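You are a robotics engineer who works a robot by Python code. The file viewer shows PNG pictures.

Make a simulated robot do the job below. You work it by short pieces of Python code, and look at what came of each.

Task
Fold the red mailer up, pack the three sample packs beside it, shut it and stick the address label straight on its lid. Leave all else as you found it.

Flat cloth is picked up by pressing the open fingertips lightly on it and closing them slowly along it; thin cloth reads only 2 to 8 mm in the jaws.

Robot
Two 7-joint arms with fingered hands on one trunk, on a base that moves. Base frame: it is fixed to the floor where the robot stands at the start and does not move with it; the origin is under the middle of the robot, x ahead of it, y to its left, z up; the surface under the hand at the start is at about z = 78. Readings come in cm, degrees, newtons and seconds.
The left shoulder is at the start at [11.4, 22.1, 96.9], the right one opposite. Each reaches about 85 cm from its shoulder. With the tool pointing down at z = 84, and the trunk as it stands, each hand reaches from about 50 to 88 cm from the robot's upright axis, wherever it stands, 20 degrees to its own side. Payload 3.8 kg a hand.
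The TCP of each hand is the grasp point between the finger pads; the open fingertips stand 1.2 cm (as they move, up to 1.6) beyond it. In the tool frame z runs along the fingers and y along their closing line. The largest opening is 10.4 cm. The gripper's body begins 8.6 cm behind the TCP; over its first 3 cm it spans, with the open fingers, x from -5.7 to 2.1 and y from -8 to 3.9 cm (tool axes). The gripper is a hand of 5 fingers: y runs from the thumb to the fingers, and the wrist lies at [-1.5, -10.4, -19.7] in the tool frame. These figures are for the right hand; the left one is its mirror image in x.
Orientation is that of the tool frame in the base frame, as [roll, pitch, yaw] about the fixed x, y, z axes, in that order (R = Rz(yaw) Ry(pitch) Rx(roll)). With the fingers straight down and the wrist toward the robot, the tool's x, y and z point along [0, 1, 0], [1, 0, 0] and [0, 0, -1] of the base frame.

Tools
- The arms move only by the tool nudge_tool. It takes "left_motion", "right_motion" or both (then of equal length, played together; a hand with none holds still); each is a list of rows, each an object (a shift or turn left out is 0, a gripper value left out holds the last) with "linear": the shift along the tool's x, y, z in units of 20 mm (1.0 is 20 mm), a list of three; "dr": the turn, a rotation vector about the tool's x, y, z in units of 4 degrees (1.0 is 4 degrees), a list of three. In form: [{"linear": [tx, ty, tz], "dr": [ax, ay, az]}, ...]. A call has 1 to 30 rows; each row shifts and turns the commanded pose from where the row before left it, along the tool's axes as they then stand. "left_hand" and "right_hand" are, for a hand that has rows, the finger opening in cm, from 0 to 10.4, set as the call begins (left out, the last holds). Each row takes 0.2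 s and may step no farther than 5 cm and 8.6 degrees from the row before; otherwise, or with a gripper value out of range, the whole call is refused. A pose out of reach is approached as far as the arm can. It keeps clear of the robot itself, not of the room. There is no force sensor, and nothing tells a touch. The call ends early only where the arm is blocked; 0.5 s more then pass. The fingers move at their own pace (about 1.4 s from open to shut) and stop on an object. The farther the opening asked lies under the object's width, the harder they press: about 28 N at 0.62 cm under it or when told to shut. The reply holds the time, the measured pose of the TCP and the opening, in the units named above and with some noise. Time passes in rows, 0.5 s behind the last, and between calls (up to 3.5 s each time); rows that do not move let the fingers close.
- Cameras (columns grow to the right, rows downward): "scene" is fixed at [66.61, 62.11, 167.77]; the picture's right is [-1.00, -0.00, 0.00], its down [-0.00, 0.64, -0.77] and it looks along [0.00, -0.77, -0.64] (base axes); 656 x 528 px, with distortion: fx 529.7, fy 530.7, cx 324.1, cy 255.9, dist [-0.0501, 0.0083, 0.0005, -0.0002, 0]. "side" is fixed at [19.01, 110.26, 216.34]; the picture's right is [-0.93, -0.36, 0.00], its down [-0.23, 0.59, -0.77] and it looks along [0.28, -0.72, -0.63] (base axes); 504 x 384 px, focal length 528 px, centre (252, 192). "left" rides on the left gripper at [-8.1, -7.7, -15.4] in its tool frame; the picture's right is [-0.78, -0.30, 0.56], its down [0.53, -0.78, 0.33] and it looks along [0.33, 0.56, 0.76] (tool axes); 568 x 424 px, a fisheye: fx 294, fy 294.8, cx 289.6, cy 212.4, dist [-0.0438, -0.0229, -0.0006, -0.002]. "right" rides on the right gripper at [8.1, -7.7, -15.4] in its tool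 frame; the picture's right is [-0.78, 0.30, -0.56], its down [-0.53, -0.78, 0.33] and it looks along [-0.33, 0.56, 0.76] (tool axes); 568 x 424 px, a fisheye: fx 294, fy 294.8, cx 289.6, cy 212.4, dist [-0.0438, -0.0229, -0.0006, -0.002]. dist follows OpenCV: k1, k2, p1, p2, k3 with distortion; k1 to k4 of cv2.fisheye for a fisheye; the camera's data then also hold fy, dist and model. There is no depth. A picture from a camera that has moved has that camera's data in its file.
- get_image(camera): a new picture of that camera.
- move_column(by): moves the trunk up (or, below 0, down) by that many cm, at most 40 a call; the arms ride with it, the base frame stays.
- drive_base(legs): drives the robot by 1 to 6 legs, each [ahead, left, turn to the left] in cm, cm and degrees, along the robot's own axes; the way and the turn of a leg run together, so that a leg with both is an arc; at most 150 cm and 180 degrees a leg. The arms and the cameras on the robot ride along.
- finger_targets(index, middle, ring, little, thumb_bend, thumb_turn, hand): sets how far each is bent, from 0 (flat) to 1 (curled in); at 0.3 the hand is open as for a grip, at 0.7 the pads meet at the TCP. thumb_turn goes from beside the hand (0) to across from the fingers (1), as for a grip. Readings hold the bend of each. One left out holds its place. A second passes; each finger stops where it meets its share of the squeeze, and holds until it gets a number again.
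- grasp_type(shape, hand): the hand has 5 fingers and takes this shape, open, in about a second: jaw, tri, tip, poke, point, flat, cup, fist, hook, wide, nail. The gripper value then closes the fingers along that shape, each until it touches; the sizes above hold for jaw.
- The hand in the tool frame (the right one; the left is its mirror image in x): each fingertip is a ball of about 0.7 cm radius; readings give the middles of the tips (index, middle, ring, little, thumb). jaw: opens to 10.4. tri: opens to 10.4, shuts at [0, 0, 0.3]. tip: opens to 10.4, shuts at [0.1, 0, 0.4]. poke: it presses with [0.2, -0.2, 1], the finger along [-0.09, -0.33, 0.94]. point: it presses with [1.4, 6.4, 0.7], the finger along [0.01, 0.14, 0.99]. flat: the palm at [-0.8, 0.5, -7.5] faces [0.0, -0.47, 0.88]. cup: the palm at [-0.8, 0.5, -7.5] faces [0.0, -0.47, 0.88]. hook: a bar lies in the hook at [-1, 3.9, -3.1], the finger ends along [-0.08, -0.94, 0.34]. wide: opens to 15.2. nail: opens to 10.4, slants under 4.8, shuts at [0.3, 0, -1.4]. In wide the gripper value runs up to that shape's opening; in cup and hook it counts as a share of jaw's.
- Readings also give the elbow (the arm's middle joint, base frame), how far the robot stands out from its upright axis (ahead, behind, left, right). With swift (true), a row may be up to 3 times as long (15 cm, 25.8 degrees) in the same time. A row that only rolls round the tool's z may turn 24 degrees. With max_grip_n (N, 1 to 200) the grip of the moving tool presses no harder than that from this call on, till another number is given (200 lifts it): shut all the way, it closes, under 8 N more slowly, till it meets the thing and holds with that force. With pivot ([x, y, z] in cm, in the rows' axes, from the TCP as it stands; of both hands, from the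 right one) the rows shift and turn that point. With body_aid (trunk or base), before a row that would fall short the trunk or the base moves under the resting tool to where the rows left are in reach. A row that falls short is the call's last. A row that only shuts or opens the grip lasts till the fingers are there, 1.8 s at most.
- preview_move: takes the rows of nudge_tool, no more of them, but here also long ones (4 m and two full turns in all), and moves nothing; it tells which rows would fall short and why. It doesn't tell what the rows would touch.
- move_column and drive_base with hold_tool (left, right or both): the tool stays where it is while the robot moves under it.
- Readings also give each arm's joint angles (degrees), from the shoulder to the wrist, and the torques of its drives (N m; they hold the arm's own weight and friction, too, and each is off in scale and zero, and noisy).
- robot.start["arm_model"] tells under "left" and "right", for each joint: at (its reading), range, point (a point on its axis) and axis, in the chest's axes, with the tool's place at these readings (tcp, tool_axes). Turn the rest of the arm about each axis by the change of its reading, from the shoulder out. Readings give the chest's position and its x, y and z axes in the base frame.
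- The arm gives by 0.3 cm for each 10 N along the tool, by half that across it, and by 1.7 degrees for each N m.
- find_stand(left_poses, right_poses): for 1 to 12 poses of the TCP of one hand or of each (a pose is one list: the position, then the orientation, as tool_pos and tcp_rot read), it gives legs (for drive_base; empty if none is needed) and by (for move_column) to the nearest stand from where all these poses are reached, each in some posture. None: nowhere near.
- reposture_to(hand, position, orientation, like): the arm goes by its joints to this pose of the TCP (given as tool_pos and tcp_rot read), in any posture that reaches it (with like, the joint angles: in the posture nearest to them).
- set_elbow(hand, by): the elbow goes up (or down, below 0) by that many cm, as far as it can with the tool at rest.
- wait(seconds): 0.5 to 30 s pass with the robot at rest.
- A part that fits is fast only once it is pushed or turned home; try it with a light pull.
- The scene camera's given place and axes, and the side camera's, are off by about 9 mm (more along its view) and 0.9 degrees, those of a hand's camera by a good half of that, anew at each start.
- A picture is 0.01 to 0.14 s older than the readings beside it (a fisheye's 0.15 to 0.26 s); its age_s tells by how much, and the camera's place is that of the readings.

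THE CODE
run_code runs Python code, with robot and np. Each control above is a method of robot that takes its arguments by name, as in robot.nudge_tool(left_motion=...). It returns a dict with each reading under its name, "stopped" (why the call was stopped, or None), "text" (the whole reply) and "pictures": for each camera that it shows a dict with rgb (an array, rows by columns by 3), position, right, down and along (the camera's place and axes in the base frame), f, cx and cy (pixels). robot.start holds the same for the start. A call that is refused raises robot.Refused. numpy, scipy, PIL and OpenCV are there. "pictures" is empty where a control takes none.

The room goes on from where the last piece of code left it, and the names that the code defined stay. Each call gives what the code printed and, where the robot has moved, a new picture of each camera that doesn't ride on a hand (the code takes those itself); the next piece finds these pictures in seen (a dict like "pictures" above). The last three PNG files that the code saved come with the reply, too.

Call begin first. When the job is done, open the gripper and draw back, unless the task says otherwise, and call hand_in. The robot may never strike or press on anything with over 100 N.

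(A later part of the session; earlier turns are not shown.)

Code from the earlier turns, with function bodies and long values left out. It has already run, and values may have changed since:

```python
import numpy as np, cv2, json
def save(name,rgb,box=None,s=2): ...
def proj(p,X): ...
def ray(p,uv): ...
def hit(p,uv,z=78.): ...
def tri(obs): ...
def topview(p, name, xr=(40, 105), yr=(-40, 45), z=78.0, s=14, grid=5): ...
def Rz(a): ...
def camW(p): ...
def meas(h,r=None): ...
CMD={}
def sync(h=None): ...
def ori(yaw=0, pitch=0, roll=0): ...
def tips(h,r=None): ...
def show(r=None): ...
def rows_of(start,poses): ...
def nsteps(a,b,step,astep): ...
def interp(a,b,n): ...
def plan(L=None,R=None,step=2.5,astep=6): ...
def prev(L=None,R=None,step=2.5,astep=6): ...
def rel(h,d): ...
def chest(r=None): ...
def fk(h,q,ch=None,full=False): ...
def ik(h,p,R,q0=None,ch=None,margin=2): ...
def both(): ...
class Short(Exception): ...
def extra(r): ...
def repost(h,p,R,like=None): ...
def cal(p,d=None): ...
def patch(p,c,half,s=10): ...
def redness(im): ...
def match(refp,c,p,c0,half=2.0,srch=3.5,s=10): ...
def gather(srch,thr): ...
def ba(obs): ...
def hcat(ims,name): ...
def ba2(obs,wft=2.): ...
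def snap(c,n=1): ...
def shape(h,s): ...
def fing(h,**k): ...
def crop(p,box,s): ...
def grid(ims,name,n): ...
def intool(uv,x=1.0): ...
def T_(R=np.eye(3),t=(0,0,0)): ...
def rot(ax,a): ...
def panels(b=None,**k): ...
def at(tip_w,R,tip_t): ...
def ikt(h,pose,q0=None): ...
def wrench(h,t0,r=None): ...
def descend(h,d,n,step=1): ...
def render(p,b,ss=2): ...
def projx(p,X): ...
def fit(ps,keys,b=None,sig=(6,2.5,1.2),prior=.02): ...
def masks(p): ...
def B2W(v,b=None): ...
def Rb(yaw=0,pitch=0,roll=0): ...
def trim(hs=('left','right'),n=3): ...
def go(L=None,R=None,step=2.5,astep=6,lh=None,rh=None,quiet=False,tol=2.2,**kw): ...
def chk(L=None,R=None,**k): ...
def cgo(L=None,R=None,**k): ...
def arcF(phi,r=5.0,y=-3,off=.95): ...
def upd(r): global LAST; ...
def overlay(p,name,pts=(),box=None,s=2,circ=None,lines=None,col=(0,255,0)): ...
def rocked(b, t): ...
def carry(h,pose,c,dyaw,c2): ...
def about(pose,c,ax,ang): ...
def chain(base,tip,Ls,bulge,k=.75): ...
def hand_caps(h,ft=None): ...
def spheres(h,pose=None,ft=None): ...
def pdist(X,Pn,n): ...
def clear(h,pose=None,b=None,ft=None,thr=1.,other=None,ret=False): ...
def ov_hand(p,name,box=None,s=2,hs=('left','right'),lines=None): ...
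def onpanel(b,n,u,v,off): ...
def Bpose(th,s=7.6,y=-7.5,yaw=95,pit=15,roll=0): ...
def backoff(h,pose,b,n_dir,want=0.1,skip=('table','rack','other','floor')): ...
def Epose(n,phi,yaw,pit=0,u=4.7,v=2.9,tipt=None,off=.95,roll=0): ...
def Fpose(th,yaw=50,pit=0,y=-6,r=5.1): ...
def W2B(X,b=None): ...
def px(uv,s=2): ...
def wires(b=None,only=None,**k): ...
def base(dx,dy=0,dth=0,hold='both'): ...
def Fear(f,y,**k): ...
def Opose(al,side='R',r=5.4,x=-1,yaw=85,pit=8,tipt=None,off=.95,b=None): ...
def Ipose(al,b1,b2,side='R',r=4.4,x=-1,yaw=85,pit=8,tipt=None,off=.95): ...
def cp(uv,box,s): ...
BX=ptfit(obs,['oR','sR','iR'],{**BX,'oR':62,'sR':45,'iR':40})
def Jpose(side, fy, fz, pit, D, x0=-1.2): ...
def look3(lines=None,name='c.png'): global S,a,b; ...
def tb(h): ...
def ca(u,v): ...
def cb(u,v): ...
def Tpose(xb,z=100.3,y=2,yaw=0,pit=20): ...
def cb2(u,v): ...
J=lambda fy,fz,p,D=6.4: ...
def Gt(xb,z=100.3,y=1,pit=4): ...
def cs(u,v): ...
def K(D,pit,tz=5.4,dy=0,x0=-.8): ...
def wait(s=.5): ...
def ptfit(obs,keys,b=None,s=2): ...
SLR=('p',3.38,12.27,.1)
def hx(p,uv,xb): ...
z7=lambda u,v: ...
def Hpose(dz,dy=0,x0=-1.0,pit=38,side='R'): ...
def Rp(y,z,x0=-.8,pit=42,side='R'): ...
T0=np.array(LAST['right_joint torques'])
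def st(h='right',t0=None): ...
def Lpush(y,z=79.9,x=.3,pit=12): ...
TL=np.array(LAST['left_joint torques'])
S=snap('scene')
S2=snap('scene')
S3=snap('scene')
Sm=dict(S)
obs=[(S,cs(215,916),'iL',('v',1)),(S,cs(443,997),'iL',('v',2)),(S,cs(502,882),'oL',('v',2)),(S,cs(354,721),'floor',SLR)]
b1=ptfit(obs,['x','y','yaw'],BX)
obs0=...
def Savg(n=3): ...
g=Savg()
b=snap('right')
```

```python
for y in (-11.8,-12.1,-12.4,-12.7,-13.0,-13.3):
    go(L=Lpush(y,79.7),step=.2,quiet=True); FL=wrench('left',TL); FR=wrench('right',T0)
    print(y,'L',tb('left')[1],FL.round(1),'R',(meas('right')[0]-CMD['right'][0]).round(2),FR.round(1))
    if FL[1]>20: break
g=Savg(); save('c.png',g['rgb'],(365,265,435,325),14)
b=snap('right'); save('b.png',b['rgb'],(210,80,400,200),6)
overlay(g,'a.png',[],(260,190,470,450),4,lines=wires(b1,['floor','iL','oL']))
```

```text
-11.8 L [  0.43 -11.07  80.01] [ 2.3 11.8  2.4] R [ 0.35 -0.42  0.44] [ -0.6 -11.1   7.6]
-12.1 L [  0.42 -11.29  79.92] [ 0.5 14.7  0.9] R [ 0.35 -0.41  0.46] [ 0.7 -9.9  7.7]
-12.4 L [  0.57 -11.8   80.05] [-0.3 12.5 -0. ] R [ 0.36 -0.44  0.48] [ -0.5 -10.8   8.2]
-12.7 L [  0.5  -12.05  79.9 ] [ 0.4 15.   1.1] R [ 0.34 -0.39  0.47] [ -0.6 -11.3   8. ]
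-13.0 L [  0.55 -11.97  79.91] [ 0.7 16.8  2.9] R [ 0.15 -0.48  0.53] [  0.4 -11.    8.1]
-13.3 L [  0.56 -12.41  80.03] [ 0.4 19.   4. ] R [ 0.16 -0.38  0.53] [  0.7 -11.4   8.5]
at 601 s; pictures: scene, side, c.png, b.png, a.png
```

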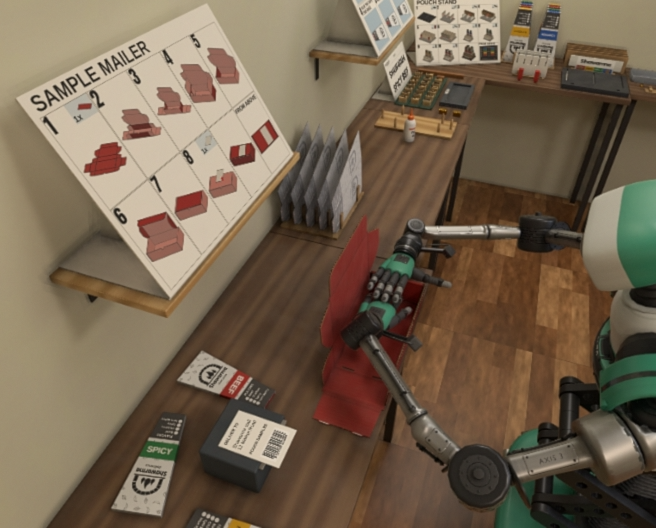

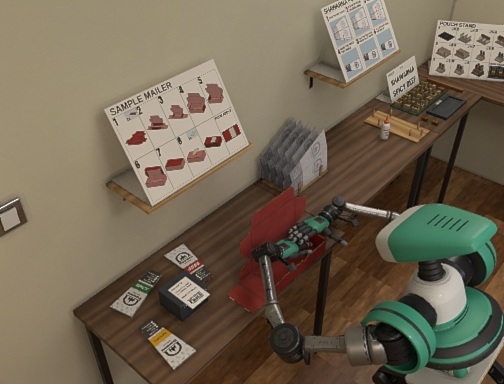

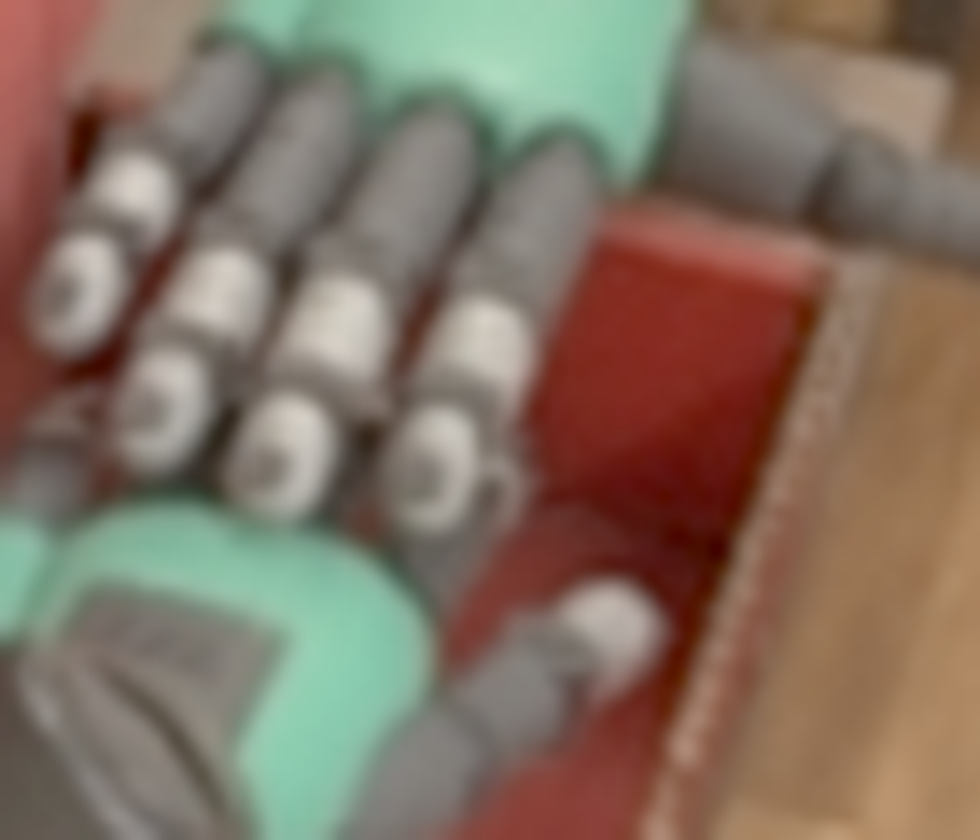

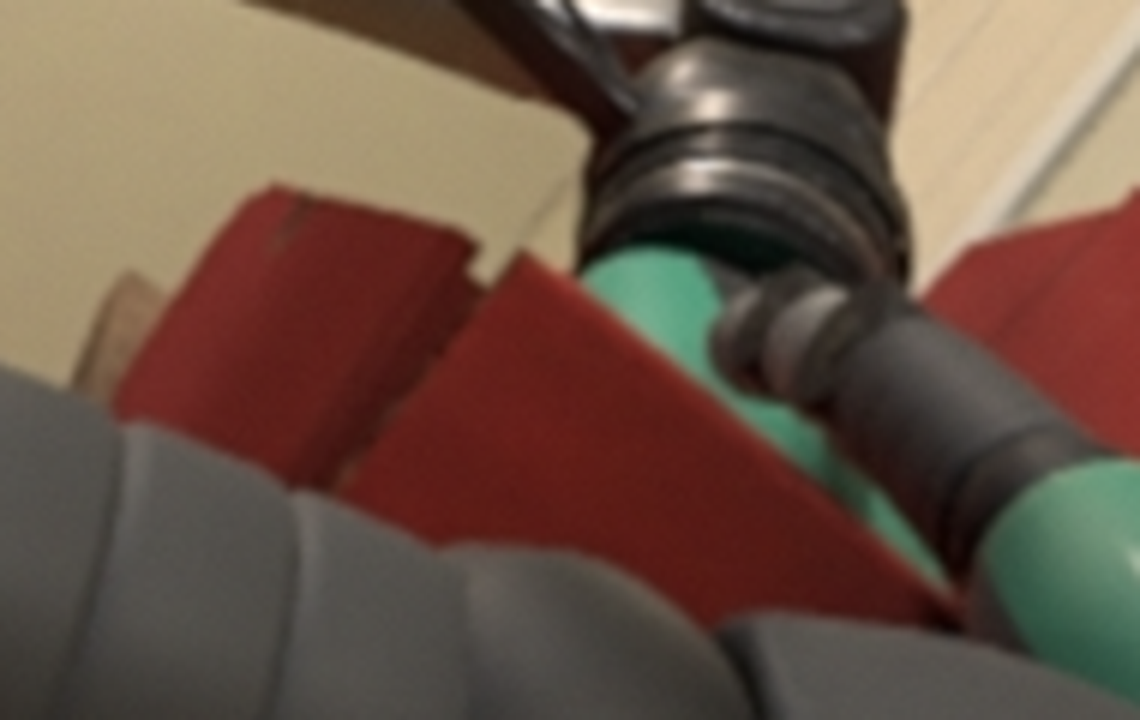

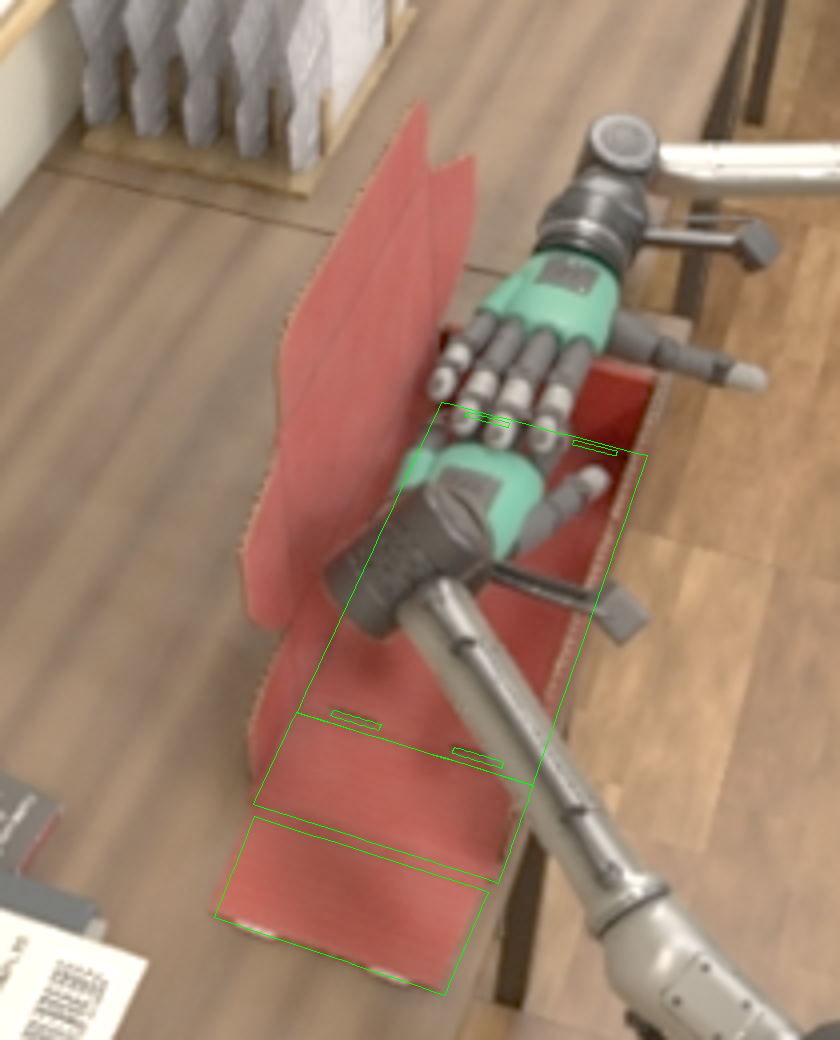

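```python
import inspect
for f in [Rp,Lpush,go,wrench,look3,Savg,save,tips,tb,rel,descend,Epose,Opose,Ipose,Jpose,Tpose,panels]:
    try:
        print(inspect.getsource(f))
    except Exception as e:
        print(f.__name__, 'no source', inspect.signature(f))
print(BX)
show()
```

```text
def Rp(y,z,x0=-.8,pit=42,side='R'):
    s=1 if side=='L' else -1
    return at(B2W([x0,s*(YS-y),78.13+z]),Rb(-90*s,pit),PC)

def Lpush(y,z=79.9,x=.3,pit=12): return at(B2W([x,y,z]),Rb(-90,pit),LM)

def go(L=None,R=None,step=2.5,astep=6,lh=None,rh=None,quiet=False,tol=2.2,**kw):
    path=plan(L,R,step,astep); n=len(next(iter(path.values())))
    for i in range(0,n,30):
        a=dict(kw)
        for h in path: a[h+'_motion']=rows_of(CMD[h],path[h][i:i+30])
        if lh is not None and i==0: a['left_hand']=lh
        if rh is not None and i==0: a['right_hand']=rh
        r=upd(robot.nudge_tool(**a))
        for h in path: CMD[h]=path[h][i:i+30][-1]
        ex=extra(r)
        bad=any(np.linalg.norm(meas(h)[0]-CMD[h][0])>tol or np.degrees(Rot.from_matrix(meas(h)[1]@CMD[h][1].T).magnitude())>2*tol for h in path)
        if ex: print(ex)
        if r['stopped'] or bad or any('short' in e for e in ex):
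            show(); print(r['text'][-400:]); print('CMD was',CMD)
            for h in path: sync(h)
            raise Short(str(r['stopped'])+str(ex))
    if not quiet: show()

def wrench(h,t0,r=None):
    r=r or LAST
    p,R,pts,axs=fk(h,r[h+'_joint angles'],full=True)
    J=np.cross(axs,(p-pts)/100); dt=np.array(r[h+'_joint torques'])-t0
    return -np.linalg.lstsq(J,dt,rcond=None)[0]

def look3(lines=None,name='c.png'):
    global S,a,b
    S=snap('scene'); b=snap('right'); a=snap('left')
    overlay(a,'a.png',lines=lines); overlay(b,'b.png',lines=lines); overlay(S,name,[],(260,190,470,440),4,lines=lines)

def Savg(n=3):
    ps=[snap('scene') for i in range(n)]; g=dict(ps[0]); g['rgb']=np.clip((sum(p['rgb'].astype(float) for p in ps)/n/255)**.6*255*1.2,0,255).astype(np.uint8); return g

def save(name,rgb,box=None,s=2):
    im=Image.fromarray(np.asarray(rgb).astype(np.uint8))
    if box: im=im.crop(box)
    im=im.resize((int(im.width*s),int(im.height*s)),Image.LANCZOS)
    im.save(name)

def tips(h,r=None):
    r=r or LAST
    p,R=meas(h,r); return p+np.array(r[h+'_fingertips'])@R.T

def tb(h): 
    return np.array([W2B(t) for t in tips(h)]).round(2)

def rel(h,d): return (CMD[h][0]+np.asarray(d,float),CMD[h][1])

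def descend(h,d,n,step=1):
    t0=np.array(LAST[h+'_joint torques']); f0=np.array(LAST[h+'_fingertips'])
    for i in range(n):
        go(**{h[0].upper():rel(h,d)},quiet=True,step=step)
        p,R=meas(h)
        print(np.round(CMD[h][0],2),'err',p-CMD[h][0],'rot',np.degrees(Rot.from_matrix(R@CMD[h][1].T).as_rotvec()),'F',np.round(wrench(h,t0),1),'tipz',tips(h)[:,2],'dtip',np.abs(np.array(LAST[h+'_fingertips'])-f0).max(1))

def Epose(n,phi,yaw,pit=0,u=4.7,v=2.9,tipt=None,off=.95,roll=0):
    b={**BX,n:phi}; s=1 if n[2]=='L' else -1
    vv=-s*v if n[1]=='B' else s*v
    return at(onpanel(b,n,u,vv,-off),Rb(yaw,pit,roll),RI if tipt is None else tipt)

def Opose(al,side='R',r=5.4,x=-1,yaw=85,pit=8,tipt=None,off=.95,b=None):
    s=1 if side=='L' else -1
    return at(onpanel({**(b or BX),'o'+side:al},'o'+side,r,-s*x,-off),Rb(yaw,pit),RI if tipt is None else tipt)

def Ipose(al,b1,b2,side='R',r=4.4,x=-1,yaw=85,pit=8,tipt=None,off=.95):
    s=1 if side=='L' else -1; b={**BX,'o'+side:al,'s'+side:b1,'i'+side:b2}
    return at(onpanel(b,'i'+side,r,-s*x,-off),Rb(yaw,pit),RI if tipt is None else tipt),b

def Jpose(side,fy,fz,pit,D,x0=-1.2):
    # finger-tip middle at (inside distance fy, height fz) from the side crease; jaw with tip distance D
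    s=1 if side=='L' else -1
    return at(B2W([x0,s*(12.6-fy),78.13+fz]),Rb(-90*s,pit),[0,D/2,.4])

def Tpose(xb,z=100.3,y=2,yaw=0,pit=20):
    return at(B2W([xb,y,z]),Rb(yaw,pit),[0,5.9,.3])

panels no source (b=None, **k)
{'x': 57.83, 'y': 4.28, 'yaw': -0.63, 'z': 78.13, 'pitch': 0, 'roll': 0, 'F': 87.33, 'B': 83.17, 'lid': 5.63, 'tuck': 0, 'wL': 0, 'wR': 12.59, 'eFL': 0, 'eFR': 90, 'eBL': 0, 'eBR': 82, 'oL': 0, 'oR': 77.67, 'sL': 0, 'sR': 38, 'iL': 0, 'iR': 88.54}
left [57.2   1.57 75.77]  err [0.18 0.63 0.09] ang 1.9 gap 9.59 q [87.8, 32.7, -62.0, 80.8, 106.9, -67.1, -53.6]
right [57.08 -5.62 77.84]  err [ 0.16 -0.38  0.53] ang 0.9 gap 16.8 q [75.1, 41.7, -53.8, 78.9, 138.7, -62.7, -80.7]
at 601 s; pictures: none, as the robot has not moved
```

```python
look3()
print(wrench('right',T0),wrench('left',TL))
print(tips('left').round(2)); print(tips('right').round(2))
print(CMD)
```

```text
[  0.69 -11.42   8.55] [ 0.43 19.02  3.95]
[[56.07 -7.14 80.46]
 [58.25 -8.13 80.03]
 [60.48 -7.25 80.45]
 [62.68 -4.93 81.27]
 [53.13 -2.77 81.68]]
[[ 56.    -0.24  86.24]
 [ 58.19   0.77  86.57]
 [ 60.37  -0.07  86.08]
 [ 62.49  -2.66  85.78]
 [ 46.23 -14.9   81.31]]
{'left': (array([57.02,  0.94, 75.68]), array([[ 1.  , -0.01, -0.  ],
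       [-0.01, -0.98, -0.21],
       [ 0.  ,  0.21, -0.98]])), 'right': (array([56.93, -5.24, 77.31]), array([[-1.  ,  0.01,  0.01],
       [ 0.01,  0.74,  0.67],
       [ 0.  ,  0.67, -0.74]]))}
at 601 s; pictures: a.png, b.png, c.png
```

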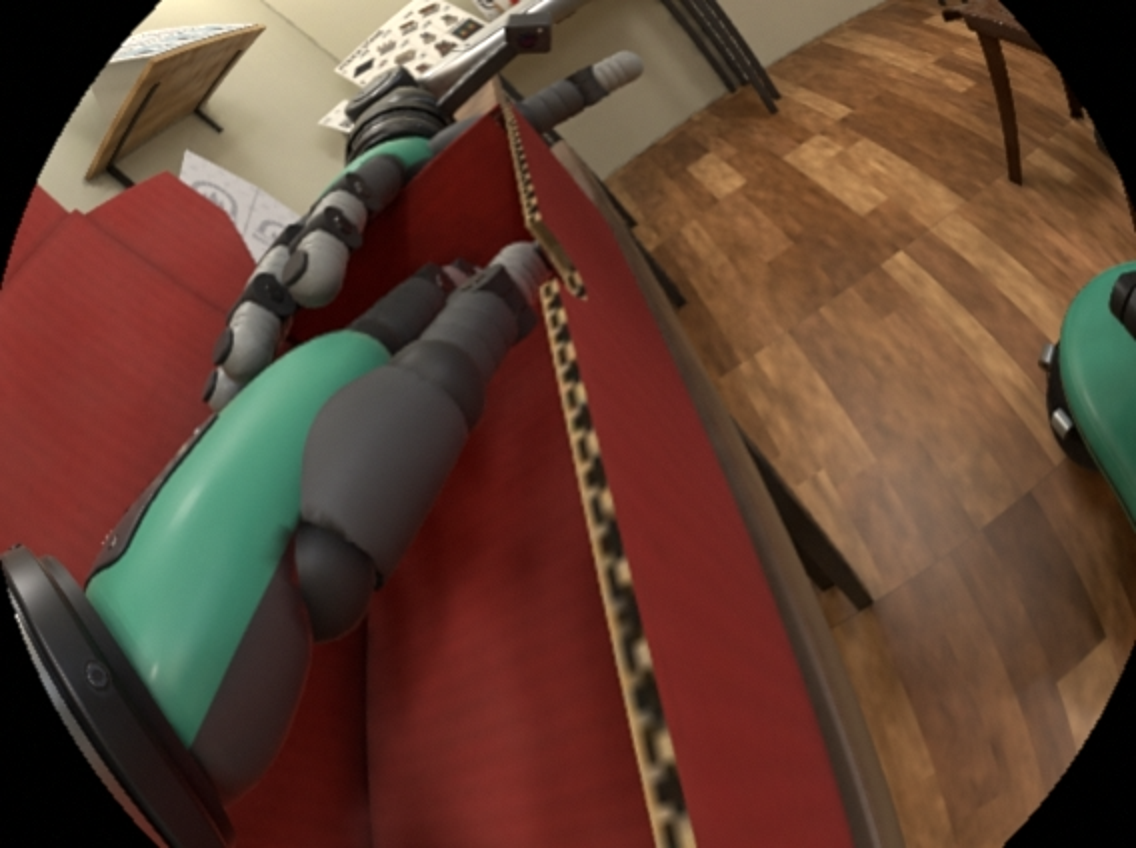

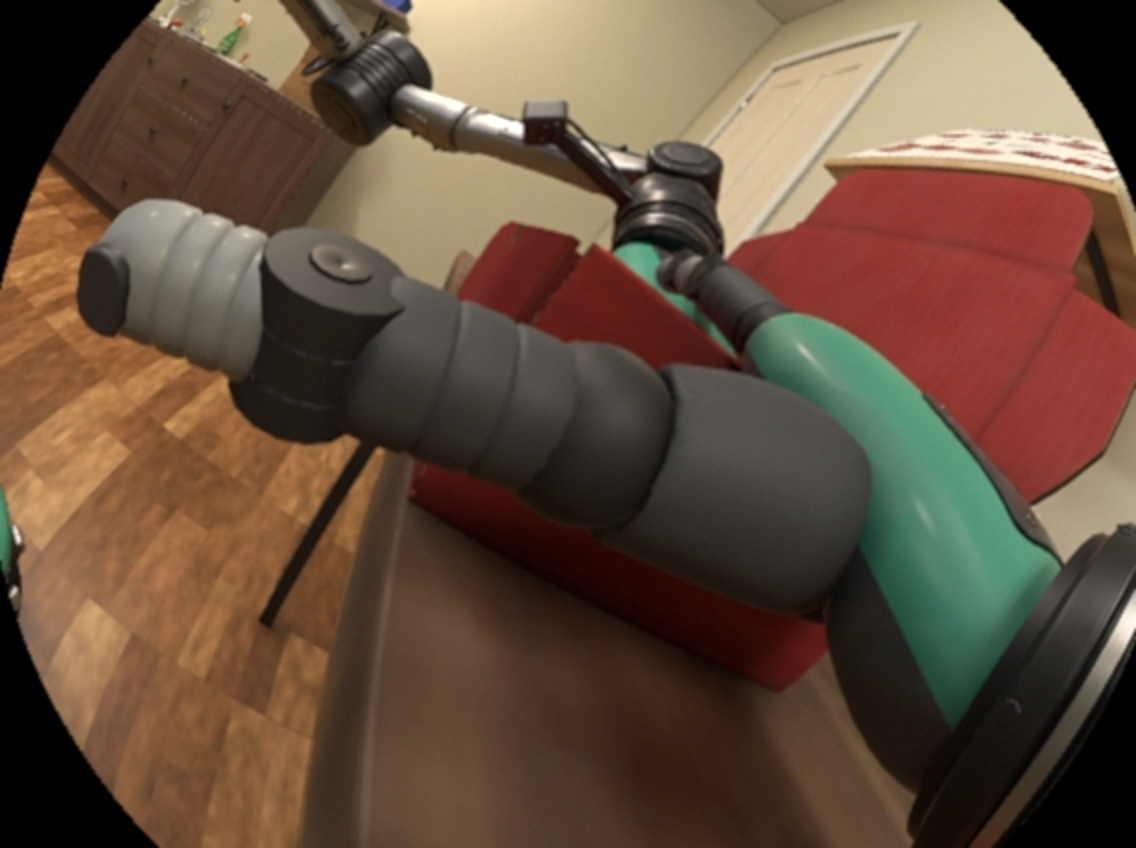

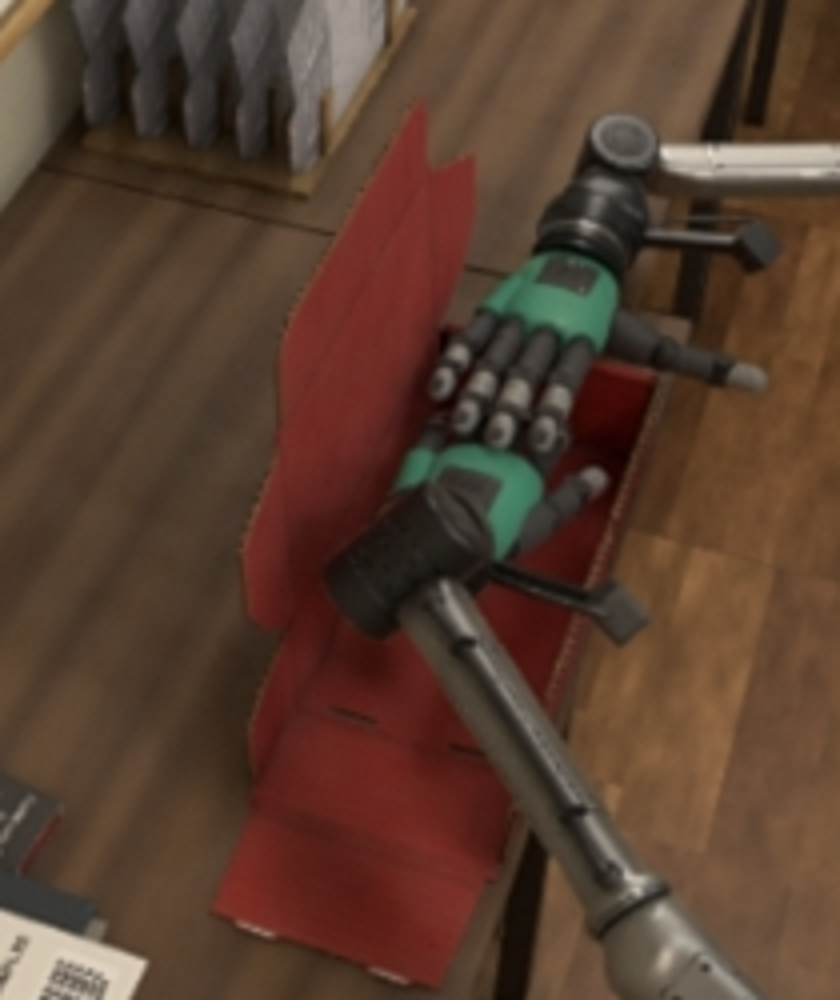

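```python
go(L=Lpush(-12.6,79.7),step=.4); print(wrench('right',T0),wrench('left',TL))
go(L=Lpush(-9.5,79.9),step=.8); print(wrench('right',T0),wrench('left',TL))
go(R=Rp(2.6,5.6),step=.4); print(wrench('right',T0),meas('right')[0])
go(R=Rp(2.4,5.2),step=.4); print(wrench('right',T0),meas('right')[0])
look3()
```

```text
left [57.18  1.98 75.58]  err [ 0.15  0.34 -0.1 ] ang 0.6 gap 9.59 q [88.0, 32.9, -62.4, 80.9, 106.3, -67.9, -53.3]
right [57.11 -5.64 77.83]  err [ 0.19 -0.4   0.52] ang 0.8 gap 16.81 q [75.3, 41.7, -54.0, 79.1, 138.4, -62.5, -80.4]
[-0.29 -8.86  9.14] [ 0.38 11.22 -2.44]
left [57.14  4.7  75.83]  err [ 0.08 -0.04 -0.05] ang 0.2 gap 9.59 q [87.5, 35.9, -60.8, 81.6, 107.5, -70.3, -55.3]
right [57.08 -5.53 77.77]  err [ 0.16 -0.29  0.46] ang 0.5 gap 16.81 q [75.6, 41.5, -54.4, 79.2, 137.9, -62.5, -80.1]
[-1.46 -4.33  9.  ] [ 0.93 -1.01 -0.3 ]
left [57.13  4.75 75.83]  err [ 0.06  0.01 -0.05] ang 0.2 gap 9.59 q [87.4, 35.9, -60.8, 81.5, 107.5, -70.3, -55.3]
right [57.03 -5.77 77.57]  err [ 0.11 -0.04  0.74] ang 0.9 gap 16.81 q [75.7, 41.7, -54.4, 78.9, 137.6, -63.1, -80.2]
[-0.85  0.53 13.54] [57.03 -5.77 77.57]
left [57.09  4.72 75.86]  err [ 0.03 -0.02 -0.02] ang 0.3 gap 9.59 q [87.4, 35.9, -60.8, 81.5, 107.5, -70.3, -55.3]
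right [57.05 -5.99 77.72]  err [ 0.13 -0.05  1.29] ang 1.0 gap 16.81 q [75.7, 41.8, -54.3, 78.8, 137.5, -63.3, -80.3]
[-1.94  0.87 18.74] [57.05 -5.99 77.72]
at 605 s; pictures: scene, side, a.png, b.png, c.png
```

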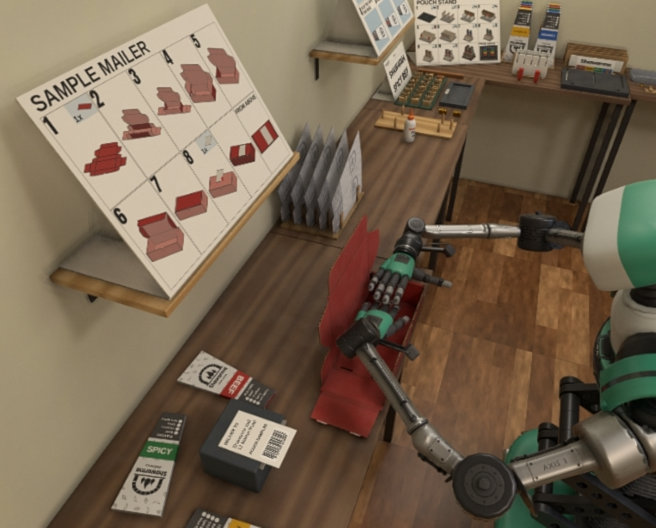

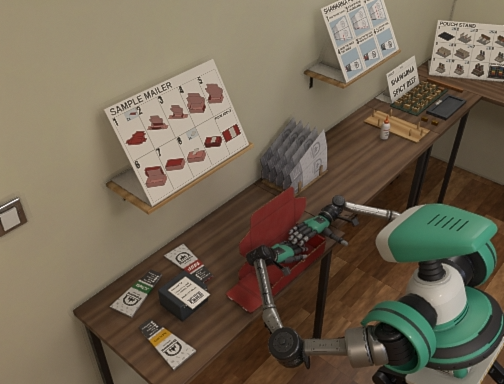

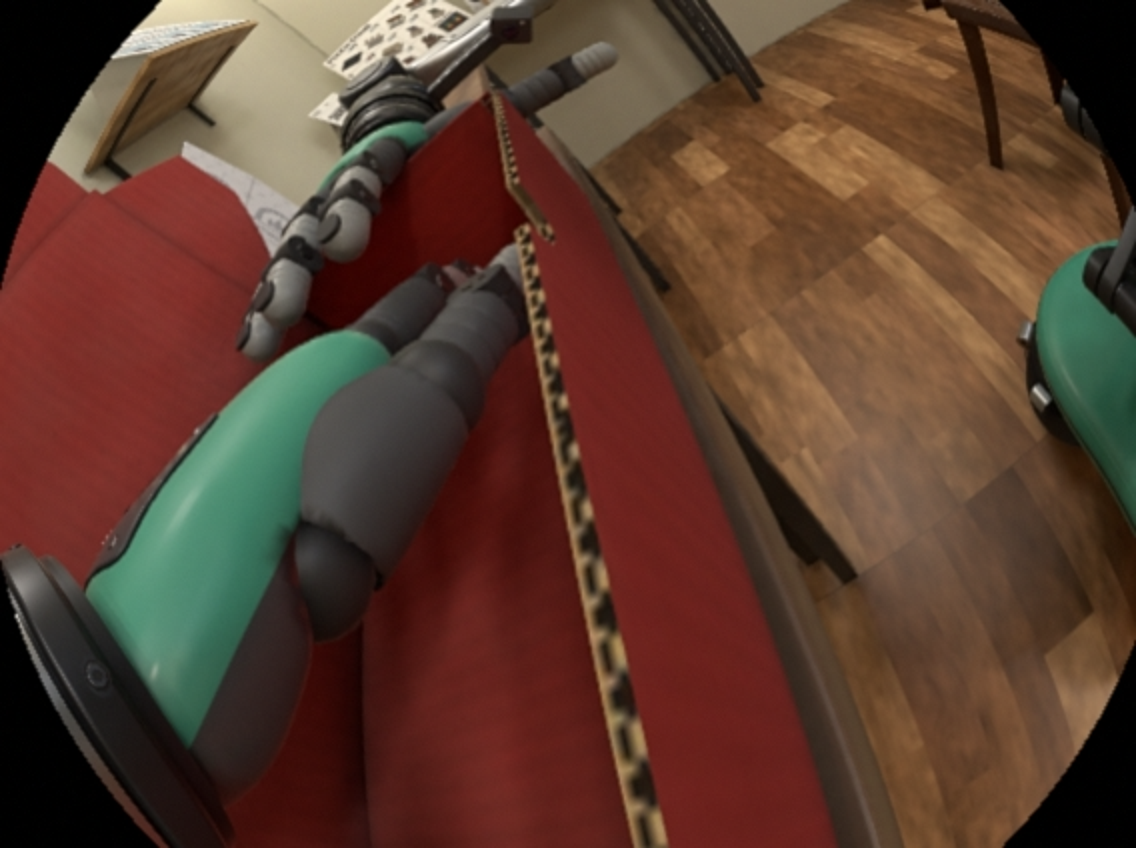

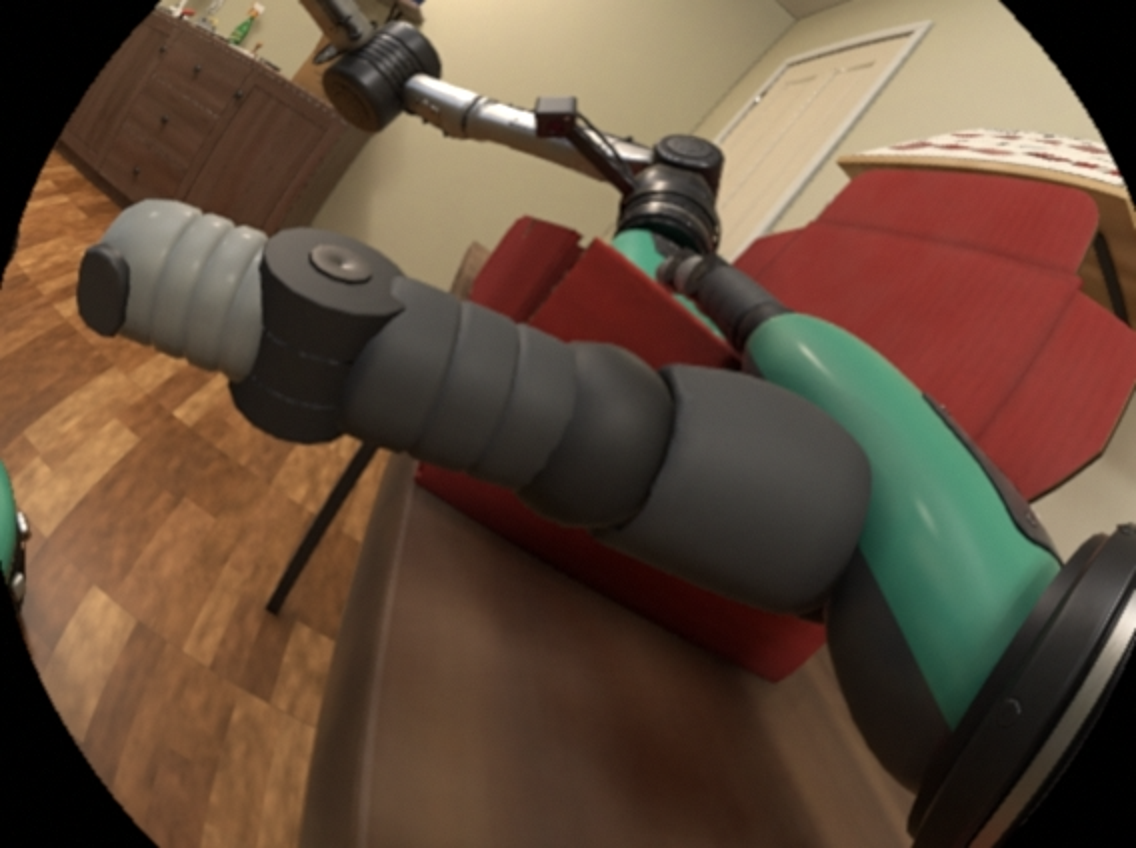

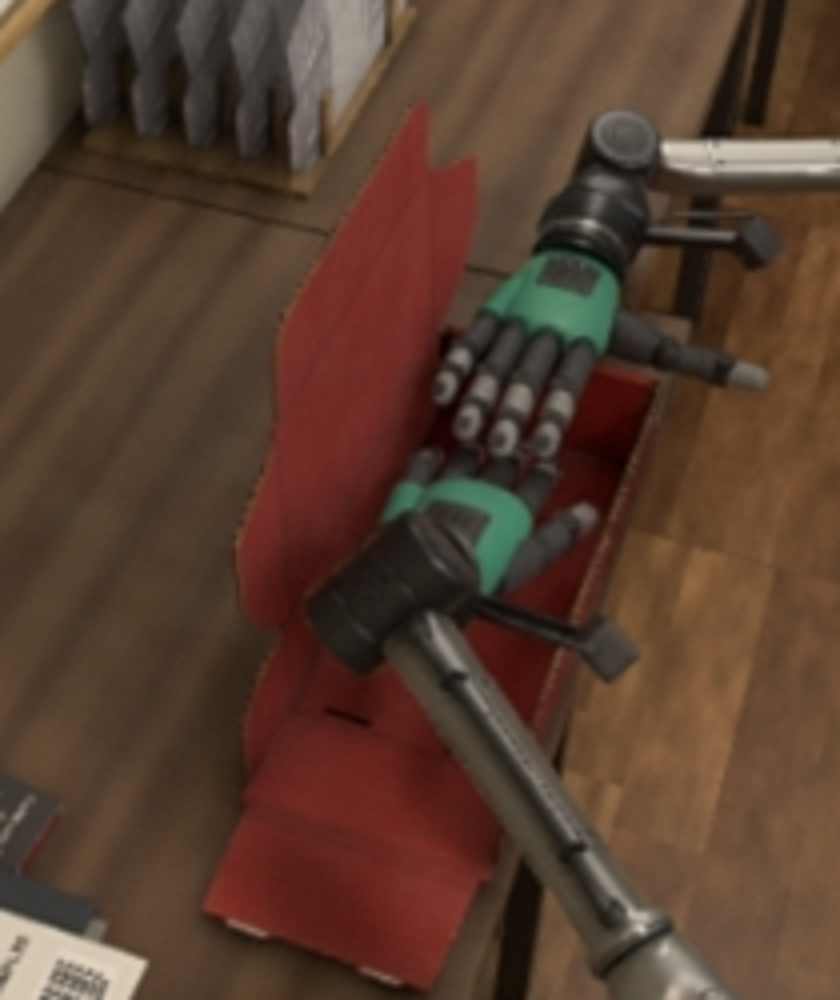

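```python
go(R=Rp(2.4,7.0),step=.4,quiet=True); print(wrench('right',T0))
go(R=[Rp(2.0,8.5),Rp(-4,11)],step=1.2)
look3()
S=Savg(); save('c.png',S['rgb'],(330,240,450,380),7)
```

```text
[ 0.39  1.1  -0.84]
left [57.24  4.68 75.8 ]  err [ 0.17 -0.06 -0.08] ang 0.1 gap 9.59 q [87.5, 35.9, -60.8, 81.6, 107.5, -70.3, -55.3]
right [ 56.72 -12.28  81.94]  err [-0.12  0.05 -0.29] ang 0.2 gap 16.81 q [78.3, 49.2, -51.8, 79.2, 142.5, -70.1, -78.4]
at 609 s; pictures: scene, side, a.png, b.png, c.png
```

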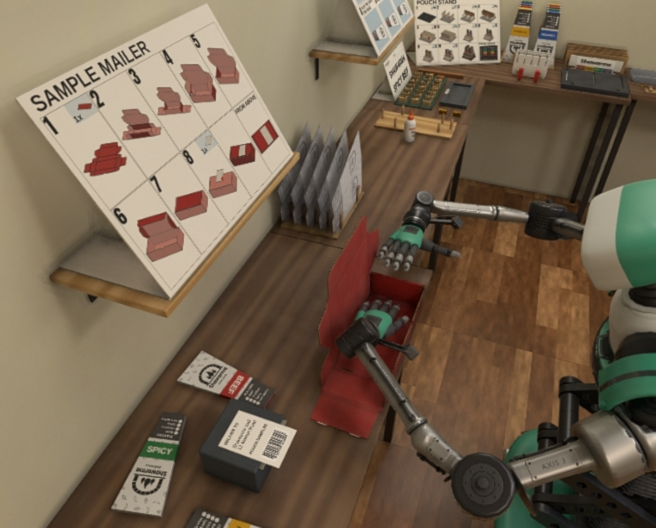

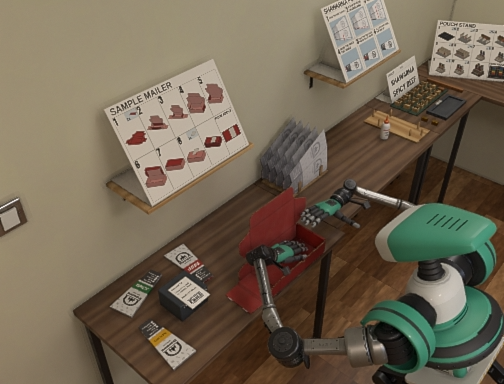

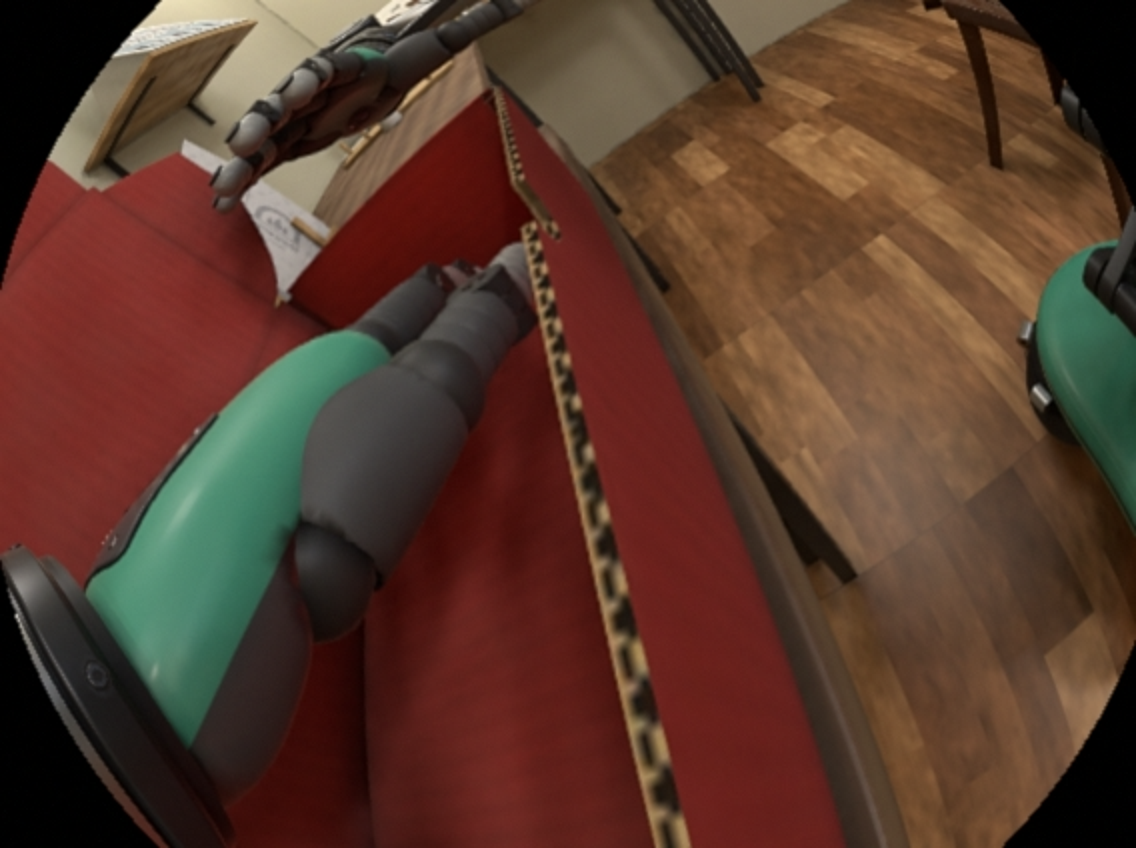

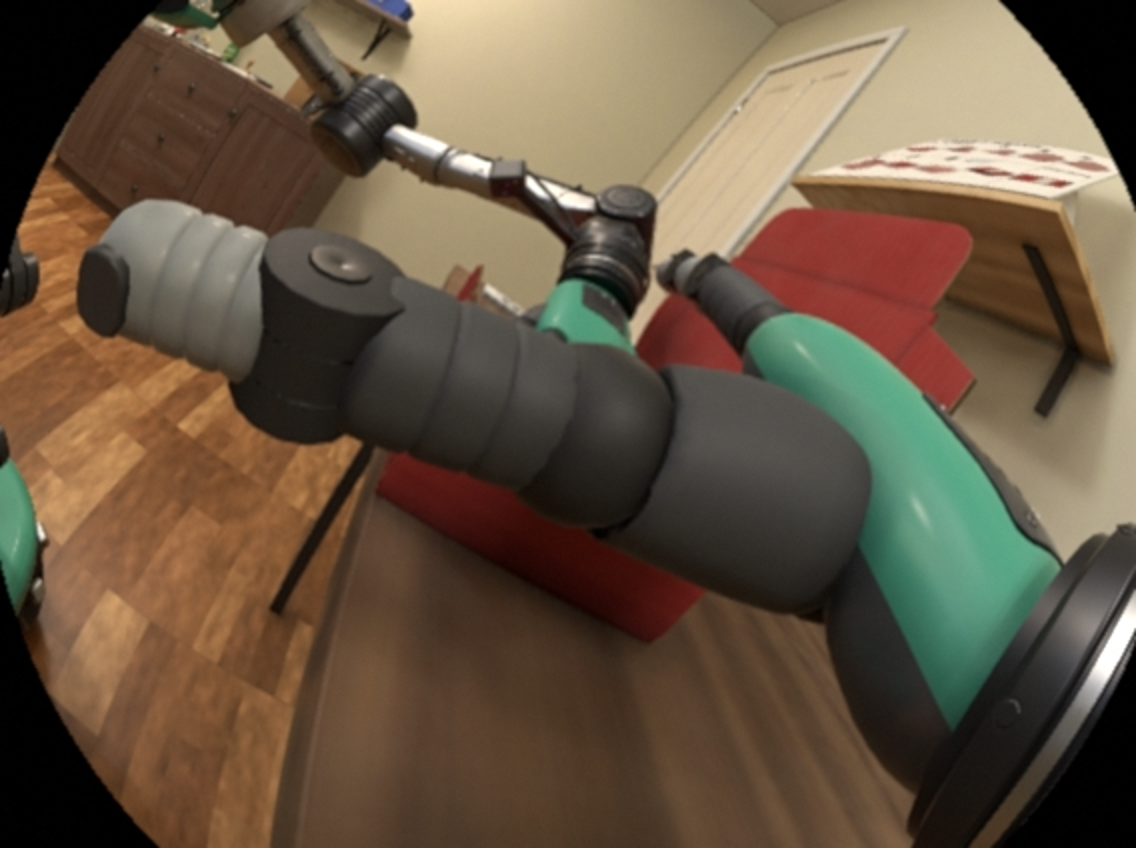

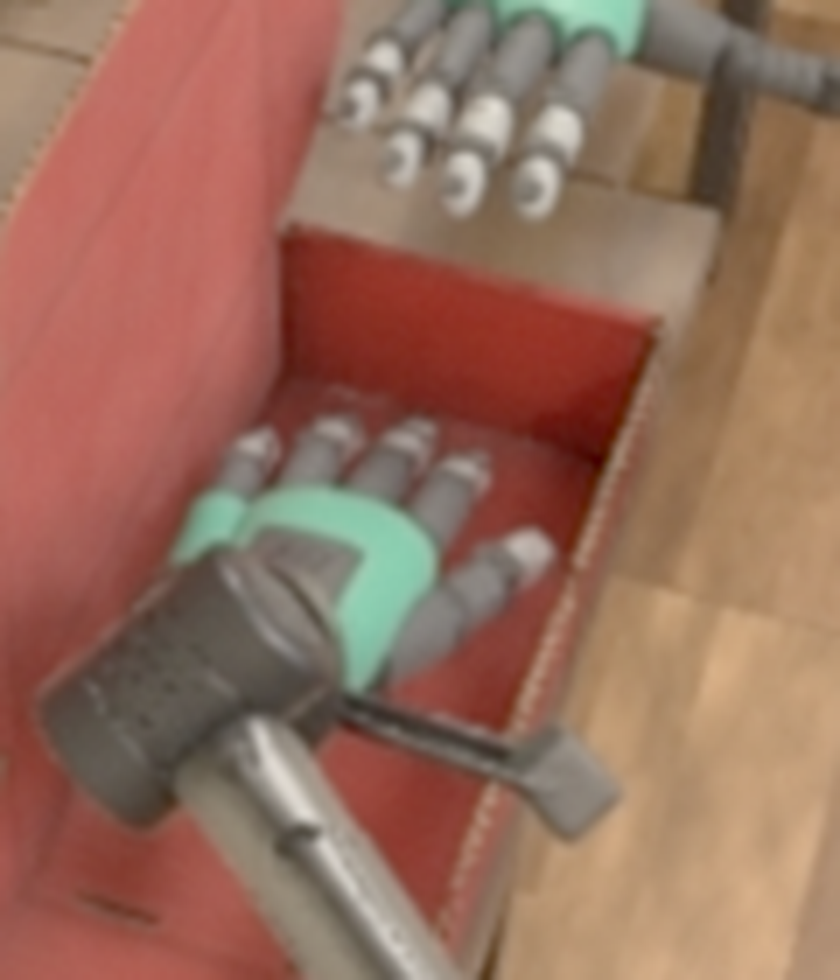

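```python
go(L=[Lpush(-8,81,x=0),Lpush(-5,90,x=-1)],step=1.5)
BX.update(y=3.25,yaw=-.3,oR=90,sR=90,iR=90,eBR=90)
look3(wires(BX))
```

```text
left [55.96  9.07 85.89]  err [ 0.14 -0.18 -0.09] ang 0.1 gap 9.59 q [94.8, 41.6, -55.3, 85.1, 112.7, -79.9, -49.7]
right [ 56.74 -12.27  81.94]  err [-0.11  0.07 -0.29] ang 0.2 gap 16.82 q [78.2, 49.1, -51.8, 79.1, 142.5, -70.1, -78.5]
at 612 s; pictures: scene, side, a.png, b.png, c.png
```

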